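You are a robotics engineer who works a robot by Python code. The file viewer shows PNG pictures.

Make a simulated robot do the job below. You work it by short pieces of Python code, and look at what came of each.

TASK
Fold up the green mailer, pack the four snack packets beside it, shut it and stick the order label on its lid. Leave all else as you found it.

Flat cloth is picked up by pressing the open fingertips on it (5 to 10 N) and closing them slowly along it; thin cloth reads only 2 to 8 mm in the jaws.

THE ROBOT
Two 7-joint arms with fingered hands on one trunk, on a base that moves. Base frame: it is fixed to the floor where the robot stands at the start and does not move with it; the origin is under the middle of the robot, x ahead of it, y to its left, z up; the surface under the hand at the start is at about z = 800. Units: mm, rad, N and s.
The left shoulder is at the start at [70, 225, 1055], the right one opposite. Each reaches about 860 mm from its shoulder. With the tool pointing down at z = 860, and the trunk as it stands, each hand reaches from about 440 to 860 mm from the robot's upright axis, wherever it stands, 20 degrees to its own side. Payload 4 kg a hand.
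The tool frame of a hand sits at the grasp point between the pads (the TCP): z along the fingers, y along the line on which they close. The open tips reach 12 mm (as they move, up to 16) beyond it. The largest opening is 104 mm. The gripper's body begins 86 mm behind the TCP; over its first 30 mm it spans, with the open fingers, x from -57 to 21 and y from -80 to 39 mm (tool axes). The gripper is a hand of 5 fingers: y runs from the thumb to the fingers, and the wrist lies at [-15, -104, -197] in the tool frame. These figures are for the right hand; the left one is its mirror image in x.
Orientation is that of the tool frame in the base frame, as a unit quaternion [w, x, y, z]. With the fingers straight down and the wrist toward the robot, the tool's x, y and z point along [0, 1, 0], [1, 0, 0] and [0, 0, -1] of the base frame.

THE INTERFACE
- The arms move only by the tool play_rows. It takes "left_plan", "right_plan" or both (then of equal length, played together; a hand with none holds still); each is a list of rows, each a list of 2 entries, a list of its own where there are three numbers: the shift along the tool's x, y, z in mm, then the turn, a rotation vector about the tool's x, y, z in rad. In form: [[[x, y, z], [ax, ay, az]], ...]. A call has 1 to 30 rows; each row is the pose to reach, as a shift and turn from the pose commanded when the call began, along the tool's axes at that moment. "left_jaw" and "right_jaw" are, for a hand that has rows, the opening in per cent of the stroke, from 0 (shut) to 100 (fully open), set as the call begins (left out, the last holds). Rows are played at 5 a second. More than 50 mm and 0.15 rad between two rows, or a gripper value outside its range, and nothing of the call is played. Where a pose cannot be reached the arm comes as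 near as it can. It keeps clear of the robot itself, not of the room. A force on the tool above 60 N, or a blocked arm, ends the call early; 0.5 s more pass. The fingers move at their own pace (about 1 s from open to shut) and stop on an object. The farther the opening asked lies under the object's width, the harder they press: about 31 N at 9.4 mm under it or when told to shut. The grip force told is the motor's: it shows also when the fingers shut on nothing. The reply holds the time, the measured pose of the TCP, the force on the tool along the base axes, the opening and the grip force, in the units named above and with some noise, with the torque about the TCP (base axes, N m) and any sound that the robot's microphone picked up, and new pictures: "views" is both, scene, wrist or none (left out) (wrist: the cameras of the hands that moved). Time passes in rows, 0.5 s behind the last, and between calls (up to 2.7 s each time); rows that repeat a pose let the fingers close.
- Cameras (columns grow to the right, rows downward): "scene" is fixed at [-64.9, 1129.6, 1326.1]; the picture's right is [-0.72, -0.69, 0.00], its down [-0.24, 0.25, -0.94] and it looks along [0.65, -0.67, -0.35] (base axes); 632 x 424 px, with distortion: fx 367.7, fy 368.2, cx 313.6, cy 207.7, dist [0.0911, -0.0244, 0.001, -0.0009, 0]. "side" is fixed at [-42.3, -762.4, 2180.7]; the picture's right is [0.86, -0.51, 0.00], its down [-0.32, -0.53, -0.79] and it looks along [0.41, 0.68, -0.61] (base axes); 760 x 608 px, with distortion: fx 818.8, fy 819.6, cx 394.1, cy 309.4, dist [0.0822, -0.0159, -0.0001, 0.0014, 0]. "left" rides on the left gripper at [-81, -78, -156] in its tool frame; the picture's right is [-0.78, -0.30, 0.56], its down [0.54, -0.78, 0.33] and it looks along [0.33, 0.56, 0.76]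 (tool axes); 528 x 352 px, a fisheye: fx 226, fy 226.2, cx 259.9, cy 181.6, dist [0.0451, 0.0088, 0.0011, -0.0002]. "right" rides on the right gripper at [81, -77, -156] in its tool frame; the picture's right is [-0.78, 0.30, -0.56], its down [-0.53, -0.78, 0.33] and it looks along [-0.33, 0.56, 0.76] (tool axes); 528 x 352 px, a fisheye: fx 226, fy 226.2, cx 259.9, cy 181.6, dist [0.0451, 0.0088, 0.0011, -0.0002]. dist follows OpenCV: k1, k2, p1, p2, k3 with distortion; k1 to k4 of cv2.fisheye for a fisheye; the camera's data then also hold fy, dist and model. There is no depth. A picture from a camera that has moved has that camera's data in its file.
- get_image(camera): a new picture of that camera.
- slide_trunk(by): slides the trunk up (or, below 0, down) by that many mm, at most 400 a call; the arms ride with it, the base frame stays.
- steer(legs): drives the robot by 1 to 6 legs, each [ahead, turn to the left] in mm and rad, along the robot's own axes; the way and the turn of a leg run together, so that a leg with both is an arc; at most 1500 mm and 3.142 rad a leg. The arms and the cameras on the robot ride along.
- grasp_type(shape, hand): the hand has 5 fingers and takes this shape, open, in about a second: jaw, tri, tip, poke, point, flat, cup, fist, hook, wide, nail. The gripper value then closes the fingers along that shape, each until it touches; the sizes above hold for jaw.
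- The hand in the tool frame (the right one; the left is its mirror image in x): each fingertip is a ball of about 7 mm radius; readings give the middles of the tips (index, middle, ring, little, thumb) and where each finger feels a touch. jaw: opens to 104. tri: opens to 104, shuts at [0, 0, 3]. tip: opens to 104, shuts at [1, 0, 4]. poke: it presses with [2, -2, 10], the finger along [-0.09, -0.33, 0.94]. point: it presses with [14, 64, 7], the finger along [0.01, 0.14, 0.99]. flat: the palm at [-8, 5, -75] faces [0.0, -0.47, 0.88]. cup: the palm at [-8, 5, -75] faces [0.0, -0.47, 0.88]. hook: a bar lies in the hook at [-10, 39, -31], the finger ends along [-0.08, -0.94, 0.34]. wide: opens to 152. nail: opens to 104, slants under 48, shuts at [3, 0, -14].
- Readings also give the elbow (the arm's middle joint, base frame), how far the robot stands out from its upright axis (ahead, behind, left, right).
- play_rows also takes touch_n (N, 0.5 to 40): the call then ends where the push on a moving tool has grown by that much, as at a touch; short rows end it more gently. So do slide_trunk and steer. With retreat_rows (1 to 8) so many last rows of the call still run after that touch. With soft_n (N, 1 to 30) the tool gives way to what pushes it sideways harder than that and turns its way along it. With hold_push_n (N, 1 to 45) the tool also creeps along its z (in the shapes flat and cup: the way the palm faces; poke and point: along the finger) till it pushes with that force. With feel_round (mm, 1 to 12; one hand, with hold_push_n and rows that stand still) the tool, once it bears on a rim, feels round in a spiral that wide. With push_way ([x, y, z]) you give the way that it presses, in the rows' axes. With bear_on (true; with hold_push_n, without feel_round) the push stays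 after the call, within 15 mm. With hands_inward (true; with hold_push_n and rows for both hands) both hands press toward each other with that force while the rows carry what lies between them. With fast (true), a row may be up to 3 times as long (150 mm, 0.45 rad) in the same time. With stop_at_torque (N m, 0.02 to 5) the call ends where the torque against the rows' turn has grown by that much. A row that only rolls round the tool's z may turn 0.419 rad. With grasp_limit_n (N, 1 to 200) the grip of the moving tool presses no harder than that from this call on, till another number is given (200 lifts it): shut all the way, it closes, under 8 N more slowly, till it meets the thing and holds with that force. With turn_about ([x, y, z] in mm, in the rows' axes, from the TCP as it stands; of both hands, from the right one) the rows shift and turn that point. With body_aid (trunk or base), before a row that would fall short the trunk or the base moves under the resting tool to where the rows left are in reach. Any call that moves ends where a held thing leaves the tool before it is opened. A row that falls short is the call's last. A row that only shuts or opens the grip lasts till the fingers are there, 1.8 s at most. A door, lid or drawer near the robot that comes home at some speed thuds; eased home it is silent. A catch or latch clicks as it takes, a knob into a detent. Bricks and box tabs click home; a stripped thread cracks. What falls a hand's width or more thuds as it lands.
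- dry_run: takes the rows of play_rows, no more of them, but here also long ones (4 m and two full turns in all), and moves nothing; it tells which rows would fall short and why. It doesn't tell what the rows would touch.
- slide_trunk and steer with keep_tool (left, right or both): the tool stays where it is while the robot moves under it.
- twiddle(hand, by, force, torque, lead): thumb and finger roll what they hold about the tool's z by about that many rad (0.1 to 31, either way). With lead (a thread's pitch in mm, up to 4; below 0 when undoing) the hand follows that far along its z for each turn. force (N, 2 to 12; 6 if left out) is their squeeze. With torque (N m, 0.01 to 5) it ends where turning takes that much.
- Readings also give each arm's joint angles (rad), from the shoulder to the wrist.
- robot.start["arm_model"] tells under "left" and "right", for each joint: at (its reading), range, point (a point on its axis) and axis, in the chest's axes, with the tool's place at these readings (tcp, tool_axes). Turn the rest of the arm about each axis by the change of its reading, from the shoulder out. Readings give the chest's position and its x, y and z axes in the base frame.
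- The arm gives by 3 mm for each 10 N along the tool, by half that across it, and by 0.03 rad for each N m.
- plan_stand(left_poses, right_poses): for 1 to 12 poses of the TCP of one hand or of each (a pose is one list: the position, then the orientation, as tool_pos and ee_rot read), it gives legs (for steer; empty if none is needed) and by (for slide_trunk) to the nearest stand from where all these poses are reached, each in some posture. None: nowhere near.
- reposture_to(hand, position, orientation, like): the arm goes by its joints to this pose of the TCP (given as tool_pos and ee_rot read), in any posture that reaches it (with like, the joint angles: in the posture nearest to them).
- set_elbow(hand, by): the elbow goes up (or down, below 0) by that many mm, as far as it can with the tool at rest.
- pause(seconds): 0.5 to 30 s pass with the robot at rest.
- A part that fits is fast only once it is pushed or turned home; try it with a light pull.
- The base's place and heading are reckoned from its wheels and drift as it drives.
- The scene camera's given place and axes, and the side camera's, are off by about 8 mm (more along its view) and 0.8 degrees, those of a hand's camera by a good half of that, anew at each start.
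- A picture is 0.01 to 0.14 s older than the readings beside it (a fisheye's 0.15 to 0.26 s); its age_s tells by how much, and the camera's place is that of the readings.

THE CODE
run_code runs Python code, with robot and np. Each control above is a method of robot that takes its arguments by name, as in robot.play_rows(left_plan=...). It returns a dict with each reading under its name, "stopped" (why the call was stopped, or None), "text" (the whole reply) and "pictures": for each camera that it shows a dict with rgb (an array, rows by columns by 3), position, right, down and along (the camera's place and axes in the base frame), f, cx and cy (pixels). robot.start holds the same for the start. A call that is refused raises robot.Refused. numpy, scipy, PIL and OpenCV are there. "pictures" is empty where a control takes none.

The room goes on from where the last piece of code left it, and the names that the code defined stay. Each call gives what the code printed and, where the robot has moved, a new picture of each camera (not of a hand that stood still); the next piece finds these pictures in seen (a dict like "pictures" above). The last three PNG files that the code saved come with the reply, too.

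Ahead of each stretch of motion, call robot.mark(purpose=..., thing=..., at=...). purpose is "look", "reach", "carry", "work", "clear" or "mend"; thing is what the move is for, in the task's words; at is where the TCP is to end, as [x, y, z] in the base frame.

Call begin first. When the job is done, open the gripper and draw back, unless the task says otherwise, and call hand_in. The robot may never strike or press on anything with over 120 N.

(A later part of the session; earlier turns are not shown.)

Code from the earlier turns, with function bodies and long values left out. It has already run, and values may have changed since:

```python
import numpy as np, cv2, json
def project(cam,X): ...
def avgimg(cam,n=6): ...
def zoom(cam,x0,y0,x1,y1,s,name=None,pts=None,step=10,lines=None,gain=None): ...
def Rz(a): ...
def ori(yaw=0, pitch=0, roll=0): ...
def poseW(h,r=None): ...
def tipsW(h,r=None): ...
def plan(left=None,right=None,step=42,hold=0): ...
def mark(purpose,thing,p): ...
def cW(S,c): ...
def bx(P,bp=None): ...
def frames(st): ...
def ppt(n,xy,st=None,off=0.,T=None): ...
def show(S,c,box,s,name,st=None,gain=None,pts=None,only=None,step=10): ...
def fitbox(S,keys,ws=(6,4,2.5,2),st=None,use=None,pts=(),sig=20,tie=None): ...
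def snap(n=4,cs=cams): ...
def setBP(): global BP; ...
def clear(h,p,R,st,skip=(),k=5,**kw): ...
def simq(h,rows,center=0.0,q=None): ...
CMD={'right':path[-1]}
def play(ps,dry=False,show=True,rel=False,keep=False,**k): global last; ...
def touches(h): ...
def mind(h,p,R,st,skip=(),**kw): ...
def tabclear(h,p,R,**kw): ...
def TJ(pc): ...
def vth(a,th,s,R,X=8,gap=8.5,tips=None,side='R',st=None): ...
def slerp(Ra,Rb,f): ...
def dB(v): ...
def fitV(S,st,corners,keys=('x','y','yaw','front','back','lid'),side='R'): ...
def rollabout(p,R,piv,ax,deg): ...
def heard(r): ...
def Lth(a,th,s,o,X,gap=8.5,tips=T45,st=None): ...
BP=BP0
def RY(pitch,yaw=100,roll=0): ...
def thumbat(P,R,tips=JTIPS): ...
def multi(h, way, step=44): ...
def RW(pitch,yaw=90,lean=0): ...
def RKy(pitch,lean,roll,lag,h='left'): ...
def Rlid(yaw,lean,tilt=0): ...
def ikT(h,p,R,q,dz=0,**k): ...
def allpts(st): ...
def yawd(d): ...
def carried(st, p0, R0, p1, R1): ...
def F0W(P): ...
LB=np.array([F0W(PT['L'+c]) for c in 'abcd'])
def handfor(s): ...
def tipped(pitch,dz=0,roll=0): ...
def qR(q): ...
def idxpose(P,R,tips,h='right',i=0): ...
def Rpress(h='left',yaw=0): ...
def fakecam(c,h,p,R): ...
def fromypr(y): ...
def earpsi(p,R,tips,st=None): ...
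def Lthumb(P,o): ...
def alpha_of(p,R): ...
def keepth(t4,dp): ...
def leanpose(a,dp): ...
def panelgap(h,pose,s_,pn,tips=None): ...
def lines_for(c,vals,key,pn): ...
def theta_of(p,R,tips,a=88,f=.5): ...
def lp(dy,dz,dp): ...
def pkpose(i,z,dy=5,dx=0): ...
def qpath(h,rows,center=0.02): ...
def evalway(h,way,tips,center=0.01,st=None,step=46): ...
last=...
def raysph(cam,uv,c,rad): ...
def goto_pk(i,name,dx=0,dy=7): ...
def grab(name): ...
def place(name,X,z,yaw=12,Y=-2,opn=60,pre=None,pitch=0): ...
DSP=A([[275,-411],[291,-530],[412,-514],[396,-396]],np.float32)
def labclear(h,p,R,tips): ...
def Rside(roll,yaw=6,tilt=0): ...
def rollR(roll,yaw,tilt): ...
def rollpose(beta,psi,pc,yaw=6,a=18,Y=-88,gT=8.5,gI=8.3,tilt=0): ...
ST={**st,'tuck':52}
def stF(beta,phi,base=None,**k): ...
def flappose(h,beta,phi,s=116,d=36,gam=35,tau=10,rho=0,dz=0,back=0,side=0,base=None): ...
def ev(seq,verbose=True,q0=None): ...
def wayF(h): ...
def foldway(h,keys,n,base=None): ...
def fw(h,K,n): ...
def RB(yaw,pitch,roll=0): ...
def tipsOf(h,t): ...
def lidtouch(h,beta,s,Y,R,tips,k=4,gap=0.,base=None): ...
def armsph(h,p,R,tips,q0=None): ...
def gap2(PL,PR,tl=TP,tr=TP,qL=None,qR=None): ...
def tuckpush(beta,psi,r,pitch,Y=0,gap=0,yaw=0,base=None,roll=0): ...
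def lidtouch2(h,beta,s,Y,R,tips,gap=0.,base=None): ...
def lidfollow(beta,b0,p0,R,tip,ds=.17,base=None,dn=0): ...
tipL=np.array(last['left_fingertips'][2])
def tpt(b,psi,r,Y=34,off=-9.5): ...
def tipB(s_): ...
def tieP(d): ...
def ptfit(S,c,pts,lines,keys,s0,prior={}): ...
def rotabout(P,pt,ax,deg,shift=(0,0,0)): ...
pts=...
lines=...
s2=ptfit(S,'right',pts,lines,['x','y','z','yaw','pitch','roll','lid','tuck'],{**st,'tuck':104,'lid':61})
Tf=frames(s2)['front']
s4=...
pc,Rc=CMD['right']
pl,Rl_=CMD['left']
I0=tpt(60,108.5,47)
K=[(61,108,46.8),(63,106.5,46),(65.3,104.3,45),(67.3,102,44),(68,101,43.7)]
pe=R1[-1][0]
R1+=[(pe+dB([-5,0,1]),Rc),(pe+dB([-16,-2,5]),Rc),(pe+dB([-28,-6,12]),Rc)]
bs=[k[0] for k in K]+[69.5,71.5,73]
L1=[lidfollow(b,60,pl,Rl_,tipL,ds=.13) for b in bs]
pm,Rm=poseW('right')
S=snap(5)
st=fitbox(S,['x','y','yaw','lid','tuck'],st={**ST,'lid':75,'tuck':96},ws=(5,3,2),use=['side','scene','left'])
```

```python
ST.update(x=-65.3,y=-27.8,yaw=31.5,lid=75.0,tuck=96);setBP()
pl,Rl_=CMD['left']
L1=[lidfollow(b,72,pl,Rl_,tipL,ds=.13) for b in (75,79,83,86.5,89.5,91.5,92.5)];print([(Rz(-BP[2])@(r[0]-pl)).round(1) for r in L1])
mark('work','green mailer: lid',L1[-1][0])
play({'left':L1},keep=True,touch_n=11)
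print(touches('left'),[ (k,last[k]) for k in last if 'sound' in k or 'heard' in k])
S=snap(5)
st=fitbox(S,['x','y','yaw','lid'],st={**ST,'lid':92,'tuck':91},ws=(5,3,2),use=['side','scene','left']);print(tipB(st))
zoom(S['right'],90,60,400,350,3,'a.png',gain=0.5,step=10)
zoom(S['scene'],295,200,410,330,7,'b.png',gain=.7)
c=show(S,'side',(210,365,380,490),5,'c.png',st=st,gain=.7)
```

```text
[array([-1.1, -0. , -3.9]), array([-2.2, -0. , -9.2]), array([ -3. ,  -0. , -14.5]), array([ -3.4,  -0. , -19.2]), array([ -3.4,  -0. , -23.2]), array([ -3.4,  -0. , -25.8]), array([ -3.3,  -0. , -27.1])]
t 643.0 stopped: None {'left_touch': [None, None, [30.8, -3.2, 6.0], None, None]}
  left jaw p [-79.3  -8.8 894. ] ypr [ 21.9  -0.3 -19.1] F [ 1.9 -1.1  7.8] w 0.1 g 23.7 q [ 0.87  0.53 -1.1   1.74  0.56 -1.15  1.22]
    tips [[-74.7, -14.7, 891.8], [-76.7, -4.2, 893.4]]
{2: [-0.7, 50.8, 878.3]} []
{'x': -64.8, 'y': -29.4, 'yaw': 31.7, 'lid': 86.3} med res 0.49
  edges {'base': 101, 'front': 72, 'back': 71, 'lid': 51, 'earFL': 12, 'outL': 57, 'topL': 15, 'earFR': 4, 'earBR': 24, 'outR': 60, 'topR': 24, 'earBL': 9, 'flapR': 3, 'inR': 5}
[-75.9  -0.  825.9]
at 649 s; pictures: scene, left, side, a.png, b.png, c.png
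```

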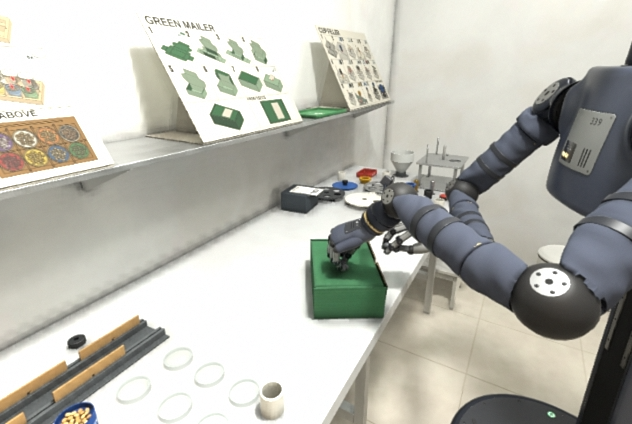

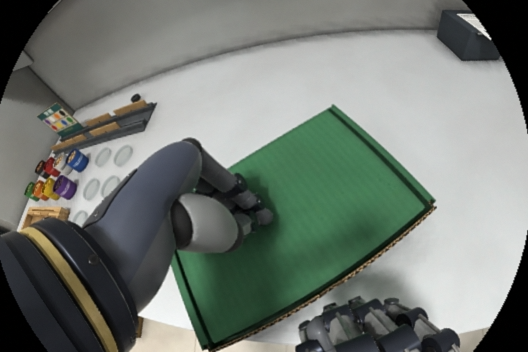

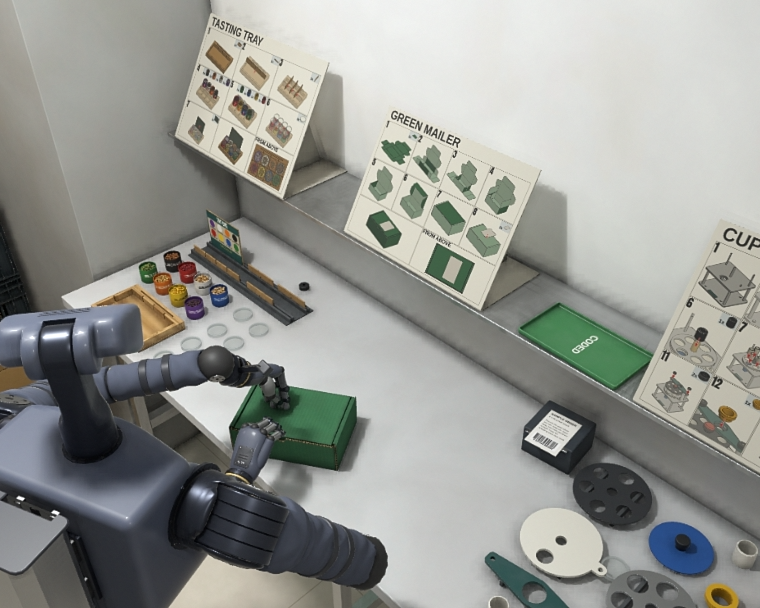

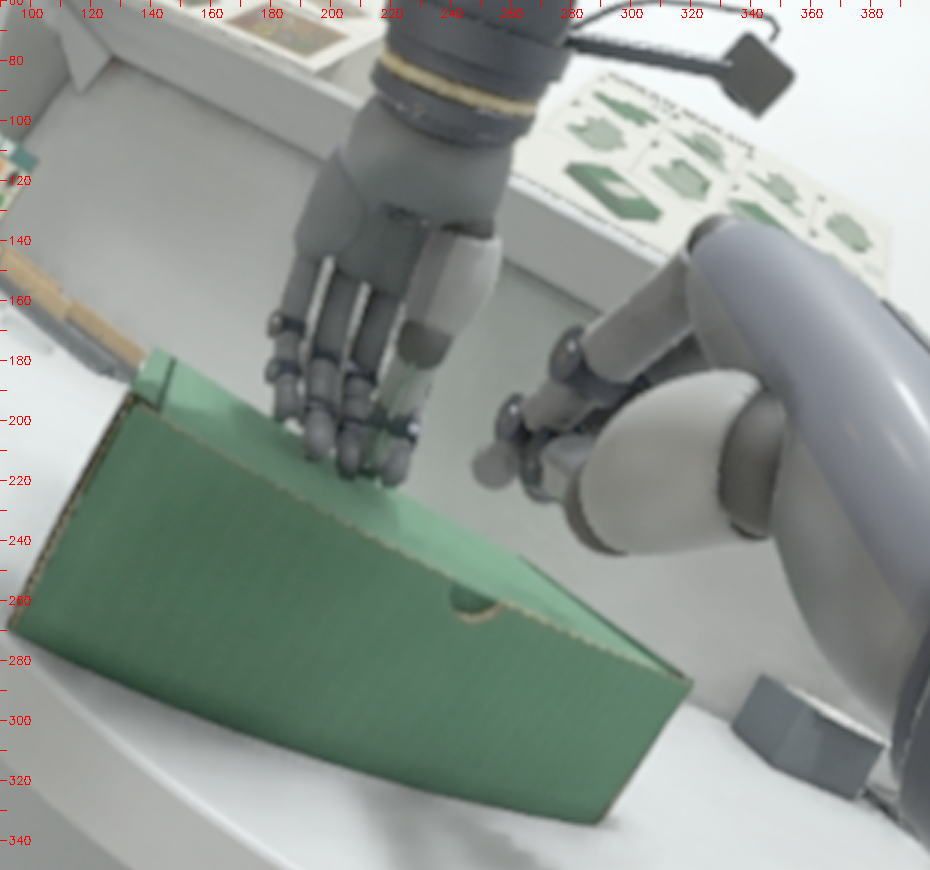

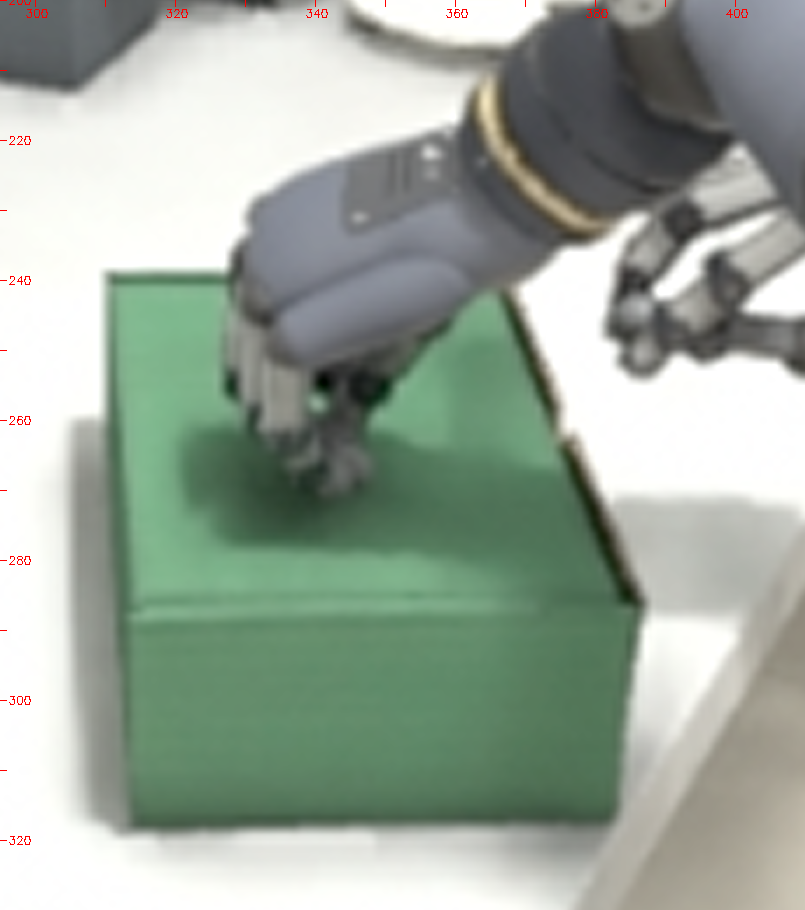

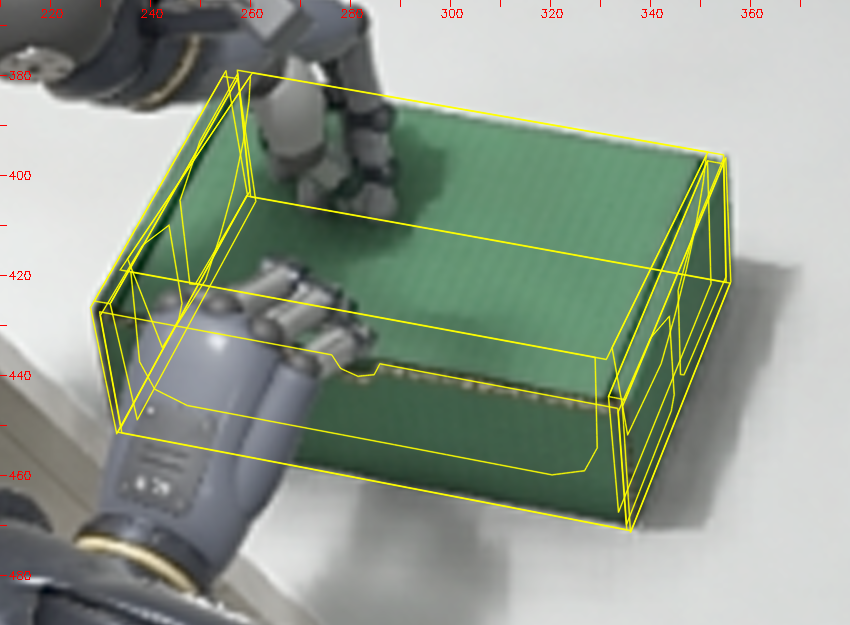

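```python
ST.update(x=-65.2,y=-28.4,yaw=31.6,lid=93.5,tuck=90);setBP()
print(LB,DSP)
LBa=np.array(LB,float);print(LBa)
ul=(LBa[0]+LBa[1]-LBa[2]-LBa[3]);ul/=np.linalg.norm(ul);yl=np.degrees(np.arctan2(ul[1],ul[0]));vl=np.array([-ul[1],ul[0],0]);E0=(LBa[2]+LBa[3])/2+[-1.5,0,.4]
print(yl,E0)
def labpose(depth=14,lat=8,dz=0,pitch=62,E=None,yaw=None):
    R=ori(yl if yaw is None else yaw,pitch,0);return (E0 if E is None else E)+ul*depth+vl*lat+[0,0,dz]-R@[0,-1,3.3],R
Pg=labpose();Pp=labpose(-38,8,1)
pR,RR3=poseW('right')
way=[(pR+[-4,-45,28],slerp(RR3,Pp[1],.1)),(np.array([-20,-330,945.]),slerp(RR3,Pp[1],.6)),(Pp[0]+[-62,8,14],Pp[1]),Pp]
rowsR=plan(right=way,step=46)['right'];qs=simq('right',rowsR+[Pg],center=.01)
for (p,R),(q,e,pts) in zip(rowsR+[Pg],qs): print(p.round(0),q.round(2),round(e,1),'el',pts[3].round(0),clear('right',p,R,ST,tips=TJ(35),k=1),tabclear('right',p,R,tips=TJ(35)),labclear('right',p,R,TJ(35)))
```

```text
[[ 357.36 -423.46  875.35]
 [ 368.11 -499.15  875.15]
 [ 251.06 -513.87  876.13]
 [ 242.01 -437.72  875.41]] [[ 275. -411.]
 [ 291. -530.]
 [ 412. -514.]
 [ 396. -396.]]
[[ 357.36 -423.46  875.35]
 [ 368.11 -499.15  875.15]
 [ 251.06 -513.87  876.13]
 [ 242.01 -437.72  875.41]]
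7.1113786524767395 [ 245.04 -475.8   876.17]
[-166.  -77.  932.] [ 0.58  0.38 -1.6   1.9  -1.19 -1.51  1.64] 0.0 el [-262. -477.  961.] thtip/front 42 (100, 381) (506, 'tip3', 516, 387)
[-167. -112.  946.] [ 0.54  0.46 -1.58  2.01 -1.21 -1.53  1.6 ] 0.0 el [-265. -508.  964.] thtip/front 66 (113, 415) (489, 'tip3', 501, 382)
[-155. -156.  946.] [ 0.51  0.59 -1.55  2.09 -1.23 -1.52  1.64] 0.0 el [-269. -548.  975.] thtip/front 77 (113, 459) (456, 'tip3', 471, 373)
[-133. -196.  946.] [ 0.49  0.71 -1.51  2.13 -1.23 -1.49  1.7 ] 0.0 el [-270. -586.  993.] thtip/front 79 (113, 498) (419, 'tip3', 436, 354)
[-107. -232.  946.] [ 0.48  0.83 -1.47  2.14 -1.2  -1.45  1.78] 0.0 el [-272. -617. 1015.] thtip/outR 81 (113, 535) (380, 'tip3', 398, 330)
[ -77. -267.  945.] [ 0.48  0.93 -1.43  2.13 -1.17 -1.41  1.87] 0.0 el [-273. -643. 1038.] thtip/outR 100 (113, 559) (340, 'tip2', 359, 305)
[ -47. -301.  945.] [ 0.49  1.02 -1.39  2.1  -1.14 -1.35  1.96] 0.0 el [-275. -663. 1060.] thtip/outR 131 (107, 580) (300, 'tip2', 322, 280)
[ -16. -334.  945.] [ 0.5   1.1  -1.35  2.05 -1.12 -1.3   2.06] 0.0 el [-278. -679. 1079.] thtip/outR 168 (99, 602) (262, 'tip2', 286, 255)
[  13. -368.  940.] [ 0.5   1.15 -1.32  1.98 -1.1  -1.25  2.15] 0.0 el [-281. -689. 1093.] cam/outR 177 (91, 625) (225, 'tip2', 253, 236)
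[  44. -401.  930.] [ 0.51  1.17 -1.3   1.88 -1.1  -1.2   2.24] 0.0 el [-282. -693. 1099.] cam/outR 180 (81, 649) (190, 'tip2', 221, 222)
[  76. -430.  917.] [ 0.52  1.16 -1.28  1.74 -1.11 -1.14  2.34] 0.0 el [-280. -691. 1098.] cam/outR 187 (69, 671) (155, 'tip1', 188, 212)
[ 112. -454.  903.] [ 0.54  1.12 -1.26  1.58 -1.14 -1.07  2.43] 0.0 el [-274. -682. 1090.] cam/outR 199 (56, 691) (118, 'tip0', 152, 202)
[ 153. -467.  891.] [ 0.59  1.05 -1.25  1.38 -1.19 -0.97  2.53] 0.0 el [-261. -664. 1077.] cam/outR 211 (44, 706) (77, 'tip0', 111, 196)
[ 186. -472.  884.] [ 0.64  0.98 -1.25  1.21 -1.26 -0.9   2.62] 0.0 el [-249. -644. 1067.] cam/outR 222 (36, 715) (45, 'tip0', 78, 194)
[ 204. -473.  880.] [ 0.66  0.93 -1.24  1.11 -1.3  -0.86  2.68] 0.0 el [-241. -630. 1061.] cam/outR 228 (32, 719) (29, 'tip0', 61, 192)
[ 256. -466.  879.] [ 0.79  0.77 -1.28  0.78 -1.44 -0.77  2.86] 0.0 el [-212. -580. 1052.] cam/outR 243 (31, 723) (15, 'thtip', 20, 182)
at 649 s; pictures: none, as the robot has not moved
```

```python
way=[(pR+[6,-70,24],slerp(RR3,Pp[1],.15)),(np.array([10,-350,928.]),slerp(RR3,Pp[1],.68)),(Pp[0]+[-55,4,10],Pp[1]),Pp]
rowsR=plan(right=way,step=46)['right']
print([round(mind('right',p,R,ST,tips=TJ(35))[0]) for p,R in rowsR])
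pL,RLm=poseW('left');RLw=RB(-5,0,-10)
wl=[(pL+[0,0,22],RLm),(bx([40,40,936]),RLw)]
rl=plan(left=wl,step=22)['left'];rowsL=rl+[rl[-1]]*(len(rowsR)-len(rl));print(len(rl),len(rowsR))
mark('reach','order label',Pg[0])
play({'left':rowsL,'right':rowsR},right_jaw=35)
S=snap(6)
zoom(S['right'],150,110,400,320,4,'a.png',gain=0.9,step=10)
zoom(S['scene'],295,200,410,330,7,'b.png',gain=.7)
zoom(S['left'],130,60,480,352,2.8,'c.png',gain=.7);
```

```text
[39, 59, 72, 75, 77, 96, 127, 162, 164, 171, 184, 200, 213, 222, 227]
5 15
t 653.2 stopped: None 
  left jaw p [-53.   29.7 937.5] ypr [ 27.    0.  -10.1] F [-0.9  0.1  0.1] w 0.1 g 23.9 q [ 1.03  0.47 -1.12  1.65  0.58 -1.35  1.19]
    tips [[-47.5, 25.4, 933.9], [-50.9, 34.6, 937.4]]
  right jaw p [ 204.4 -472.9  881.8] ypr [ 6.9 62.1  0.4] F [ 0.2  0.6 -0.9] w 35.5 g 0.0 q [ 0.81  0.95 -1.5   1.11 -1.19 -0.94  2.72]
    tips [[218.1, -465.0, 901.5], [194.9, -474.3, 857.8]]
at 660 s; pictures: scene, right, left, side, a.png, b.png, c.png
```

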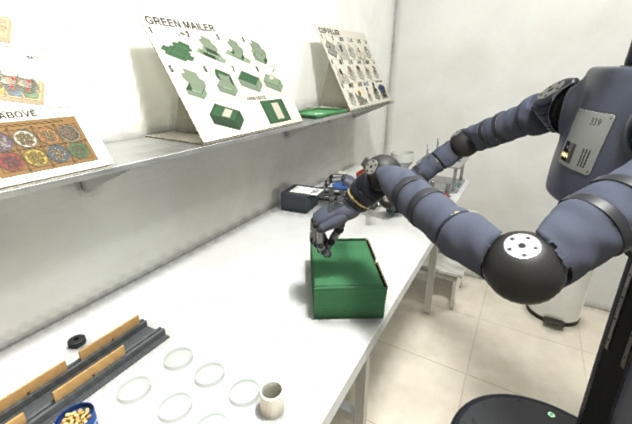

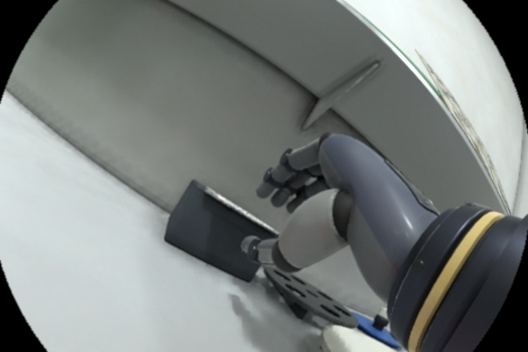

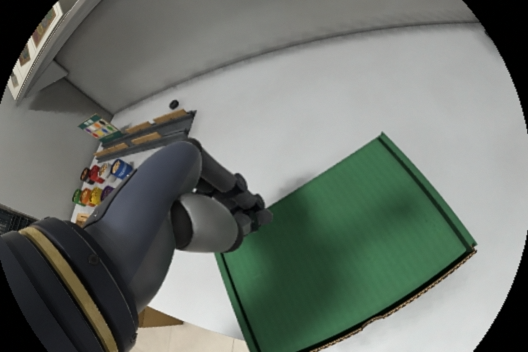

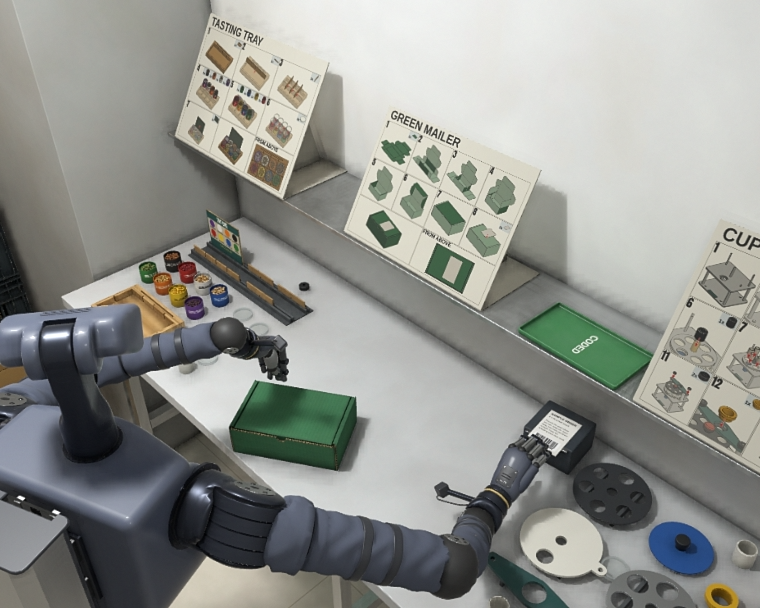

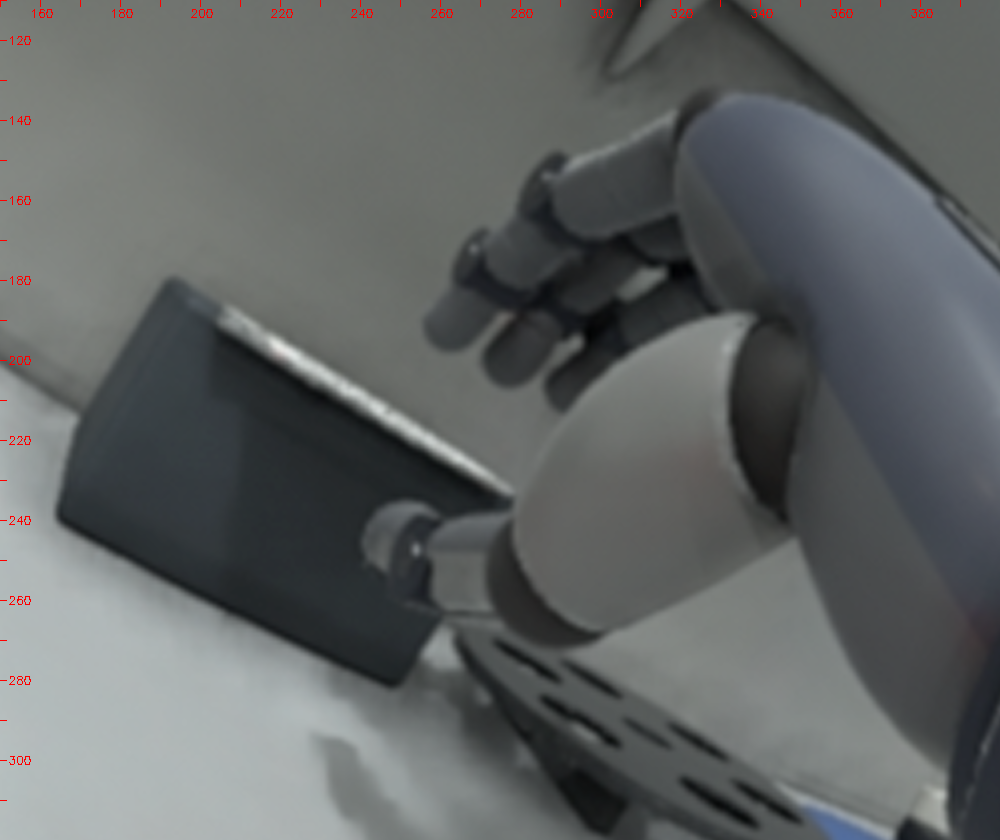

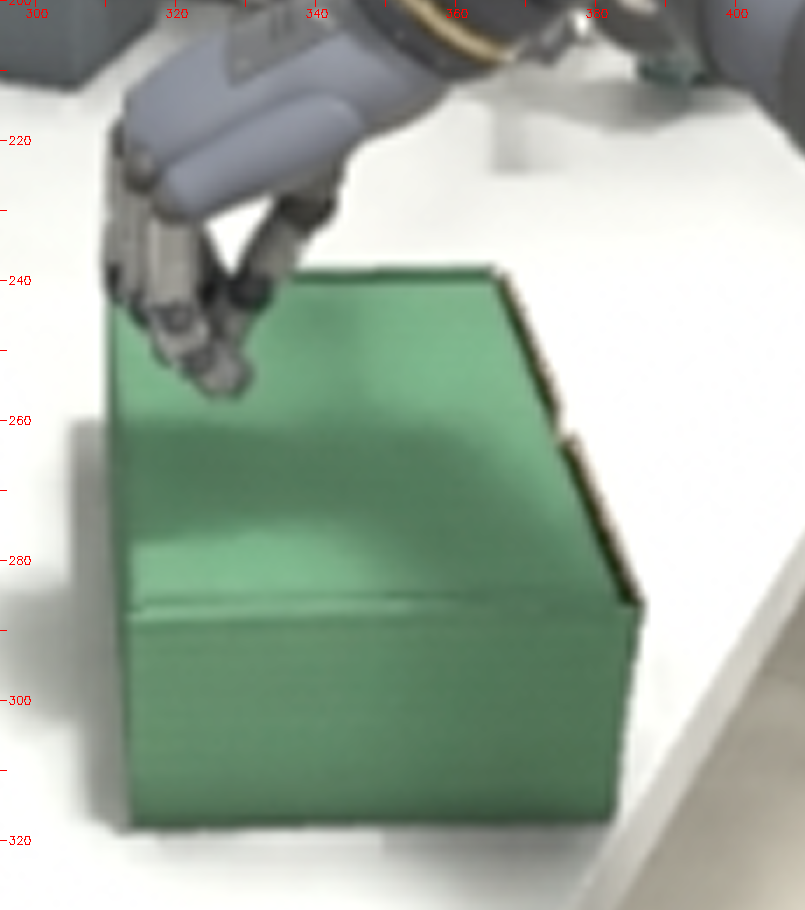

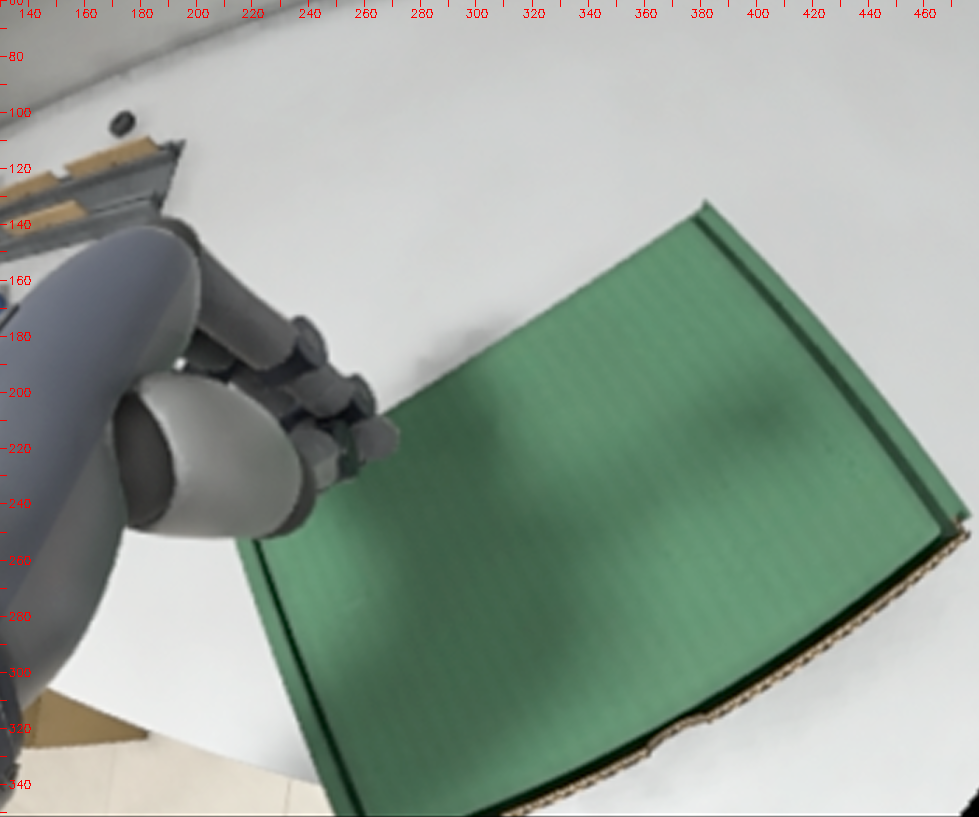

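```python
cam=cW(S,'right')
def poly3(P,n=12): return np.vstack([np.linspace(P[i],P[(i+1)%len(P)],n) for i in range(len(P))])
D3=lambda z:np.c_[np.array(DSP,float),np.full(4,z)]
zoom(S['right'],155,165,300,295,7,'a.png',gain=0.7,step=10,lines=[project(cam,poly3(LBa)),project(cam,poly3(D3(800)))],pts=project(cam,tipsW('right')))
cs=cW(S,'side')
zoom(S['side'],505,390,610,490,9,'b.png',gain=0.8,step=10,lines=[project(cs,poly3(LBa))],pts=project(cs,tipsW('right')))
S8=avgimg('side',12)
zoom(S8,345,160,540,310,5,'c.png',gain=1.0,step=0);
```

```text
at 664 s; pictures: a.png, b.png, c.png
```

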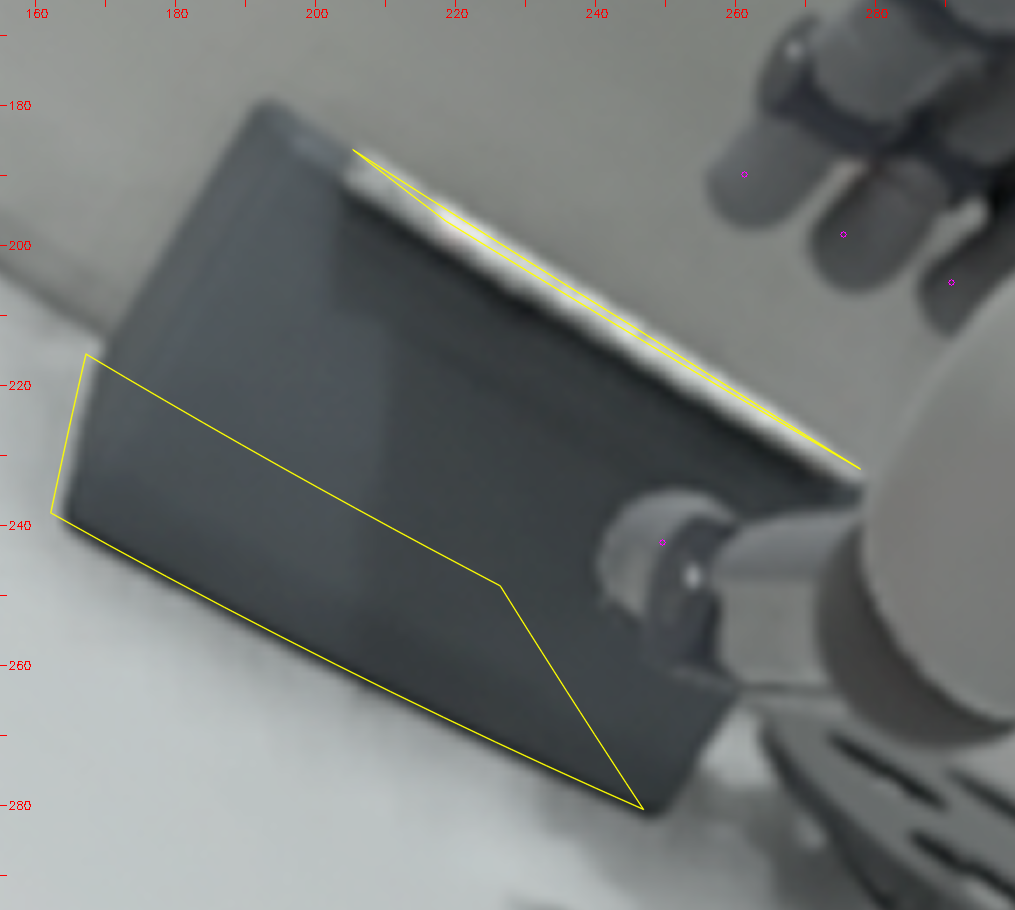

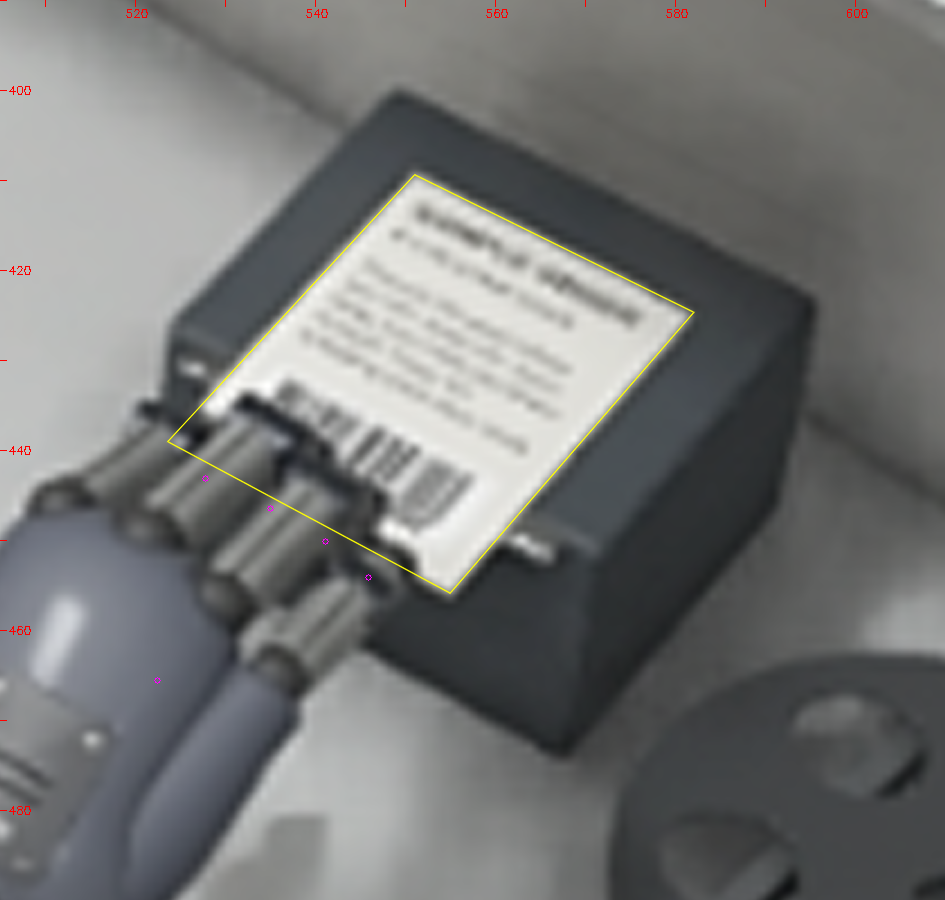

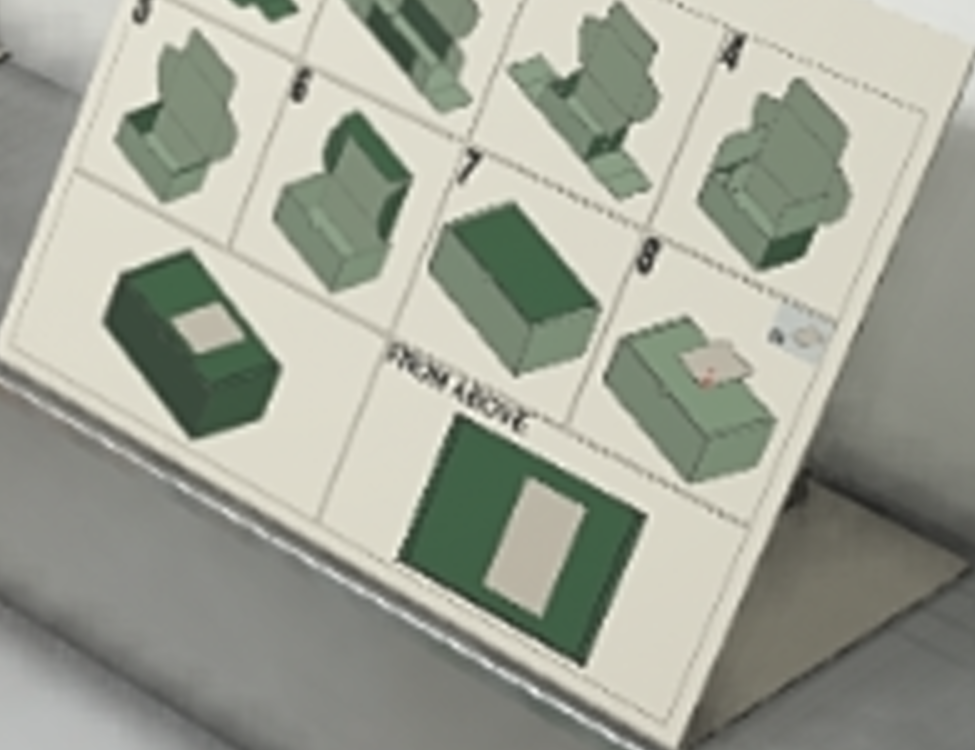

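```python
Rg=ori(yl,62,0);pg=E0+ul*15+vl*8;pg[2]=881.0
ps=plan(right=[(pg,Rg)],step=20)
print([q.round(2) for q,e,p in simq('right',ps['right'],center=.01)][-1]);play(ps,dry=True,rel=True)
play(ps,rel=True,touch_n=5)
print(touches('right'))
S=snap(3,['right'])
zoom(S['right'],150,110,400,320,4,'a.png',gain=0.8,step=10);
```

```text
[ 0.87  0.78 -1.48  0.77 -1.31 -0.82  2.88]
3 rows: every row is in reach
t 669.2 stopped: None 
  right jaw p [ 259.2 -464.8  880.7] ypr [ 6.9 62.1  0.4] F [-0.1 -0.7  0.3] w 35.5 g 0.0 q [ 0.88  0.78 -1.51  0.77 -1.3  -0.83  2.9 ]
    tips [[272.9, -456.9, 900.4], [249.7, -466.2, 856.7]]
{}
at 670 s; pictures: scene, right, side, a.png
```

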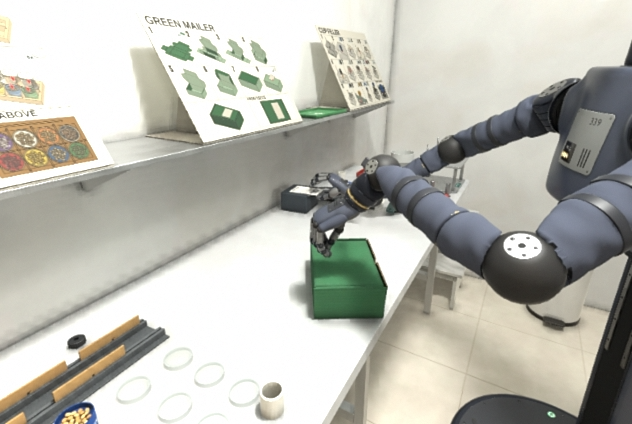

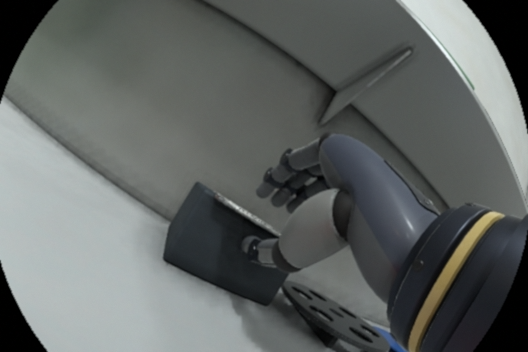

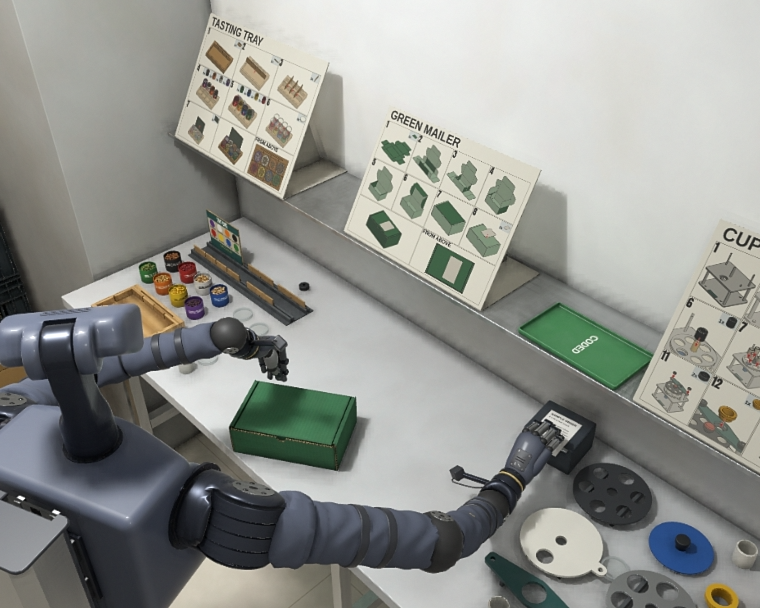

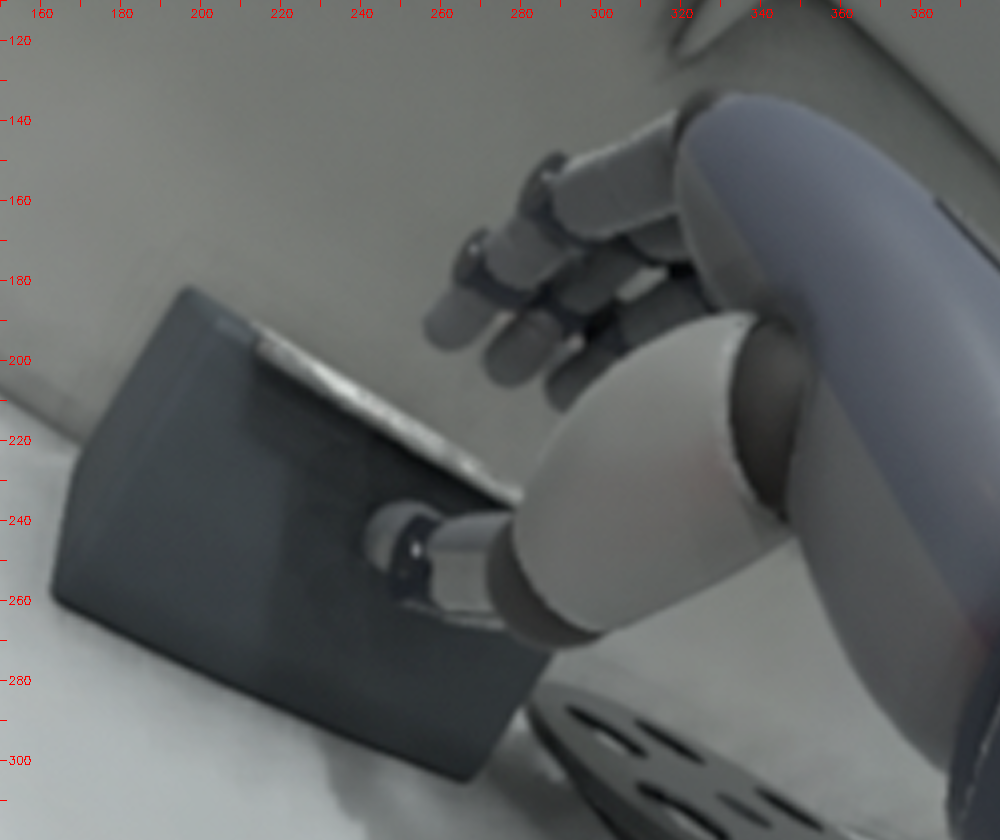

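```python
mark('work','order label',pg)
play({'right':[CMD['right']]},keep=True,right_jaw=0,grasp_limit_n=10)
print(touches('right'),last['right_fingertips'],last.get('right_touch'),last['right_moment'])
S=snap(4,['right','side'])
zoom(S['right'],150,110,400,320,4,'a.png',gain=0.7,step=10)
zoom(S['side'],505,390,610,490,9,'b.png',gain=0.8,step=10,lines=[project(cs,poly3(LBa))]);
```

```text
t 672.0 stopped: None {'left_mean force': [0.06, 0.05, 0.0], 'right_mean force': [-0.02, 0.25, 0.34], 'right_touch': [[5.9, 0.3, 6.5], [-10.5, 0.3, 5.2], [-28.1, -1.5, 3.2], None, [-0.6, -3.7, -0.9]]}
  right jaw p [ 260.8 -463.4  879.7] ypr [ 7.2 62.2  0.1] F [ 1.5 -0.6  2.1] w 0.3 g 9.4 q [ 0.88  0.78 -1.51  0.77 -1.3  -0.83  2.89]
    tips [[266.6, -457.0, 881.3], [259.6, -464.1, 871.2]]
{0: [57.5, -538.4, 876.9], 1: [49.7, -552.9, 877.5], 2: [40.1, -567.8, 876.9], 4: [47.1, -540.8, 876.8]} [[5.6, 4.5, 5.1], [-10.5, 5.7, 3.8], [-28.3, 2.7, 0.6], [-41.9, 3.5, -12.4], [-0.5, -8.1, 2.9]] [[5.9, 0.3, 6.5], [-10.5, 0.3, 5.2], [-28.1, -1.5, 3.2], None, [-0.6, -3.7, -0.9]] [-0.04, -0.1, -0.02]
at 674 s; pictures: scene, right, side, a.png, b.png
```

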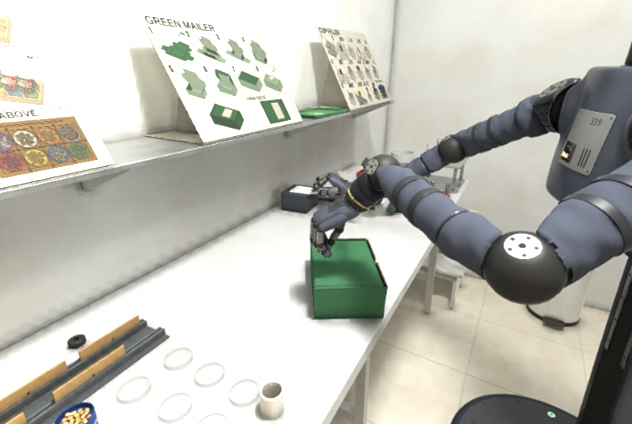

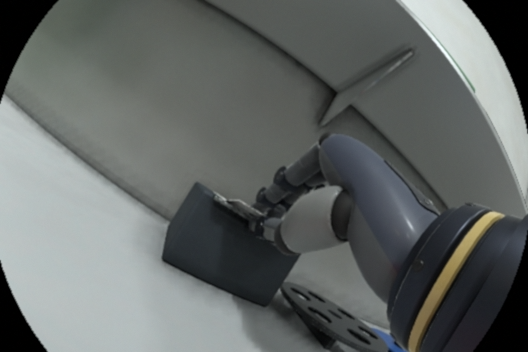

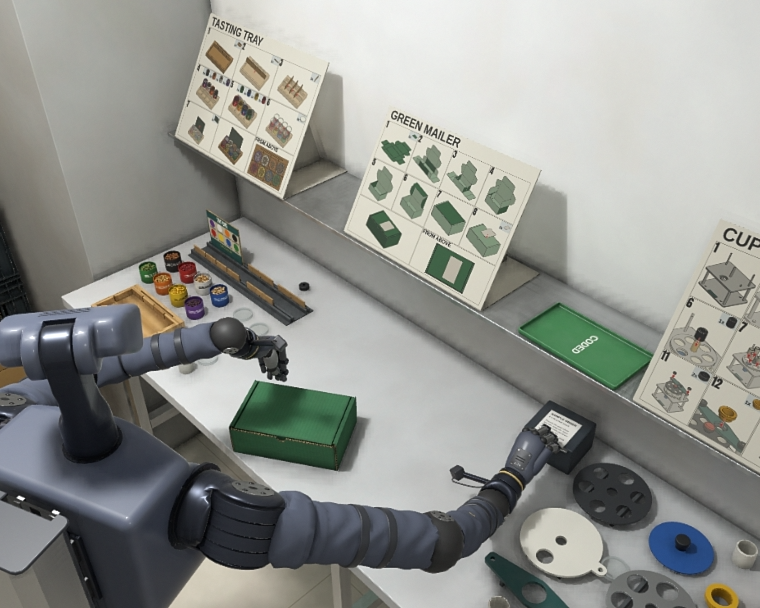

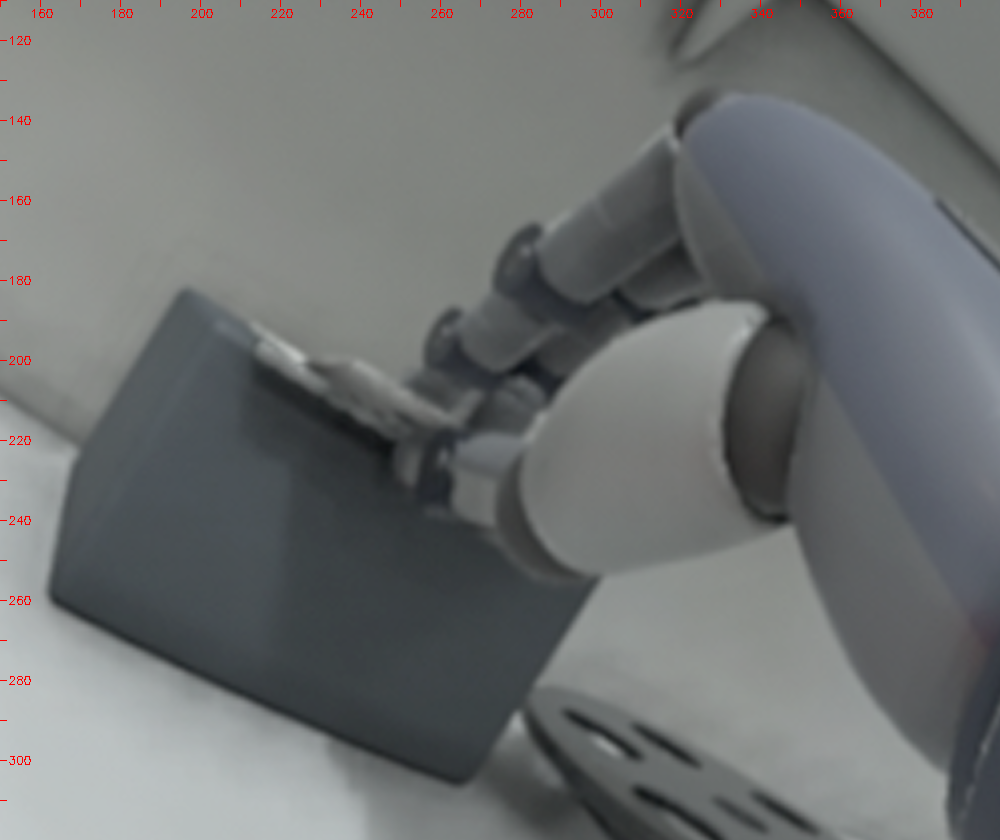

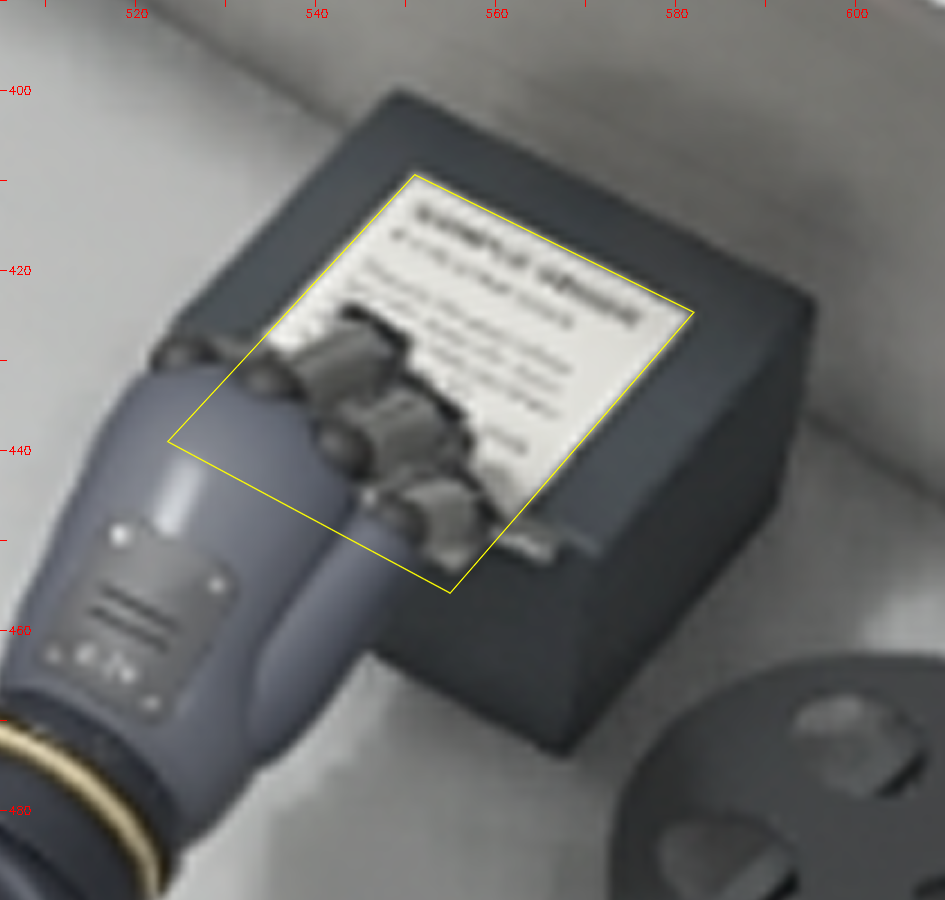

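```python
pc,Rc=CMD['right']
R1=[(pc+ul*a+[0,0,b],Rc) for a,b in((1,6),(4,16),(7.5,28),(11,40),(14,52),(14,64),(11,74))]
play({'right':R1},keep=True,dry=True)
mark('carry','order label',R1[-1][0])
play({'right':R1},keep=True,touch_n=7)
print(last.get('right_touch'),last['right_fingertips'],last['right_moment'])
S=snap(4)
zoom(S['right'],130,110,400,340,3.6,'a.png',gain=0.7,step=10)
zoom(S['side'],495,370,610,490,8,'b.png',gain=0.8,step=10,lines=[project(cs,poly3(LBa))])
zoom(S['scene'],270,155,360,225,10,'c.png',gain=1.0,step=10);
```

```text
7 rows: every row is in reach
t 677.6 stopped: stopped in row 3 (right hand): the force on the tool changed by as much as was asked; the commanded pose now lies on the row's line, as far along as the tool got {'right_touch': [[6.5, -0.3, 4.7], [-10.1, -0.9, 1.7], [-26.4, -4.8, -0.7], None, [0.9, -0.9, 1.0]], 'stopped in row 3 (right hand)': "the force on the tool changed by as much as was asked; the commanded pose now lies on the row's line, as far along as the tool got"}
  right jaw p [ 262.8 -463.7  891.3] ypr [ 7.7 61.5 -0.5] F [ 0.2 -0.9  0.1] w 0.0 g 10.1 q [ 0.9   0.8  -1.49  0.81 -1.28 -0.8   2.85]
    tips [[268.6, -457.3, 892.8], [262.5, -462.3, 884.0]]
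[[6.5, -0.3, 4.7], [-10.1, -0.9, 1.7], [-26.4, -4.8, -0.7], None, [0.9, -0.9, 1.0]] [[5.6, 4.5, 5.1], [-9.8, 3.6, 2.3], [-27.4, 2.0, 0.6], [-42.5, 0.6, -11.5], [1.5, -6.5, 3.4]] [-0.03, 0.0, -0.01]
at 682 s; pictures: scene, right, side, a.png, b.png, c.png
```

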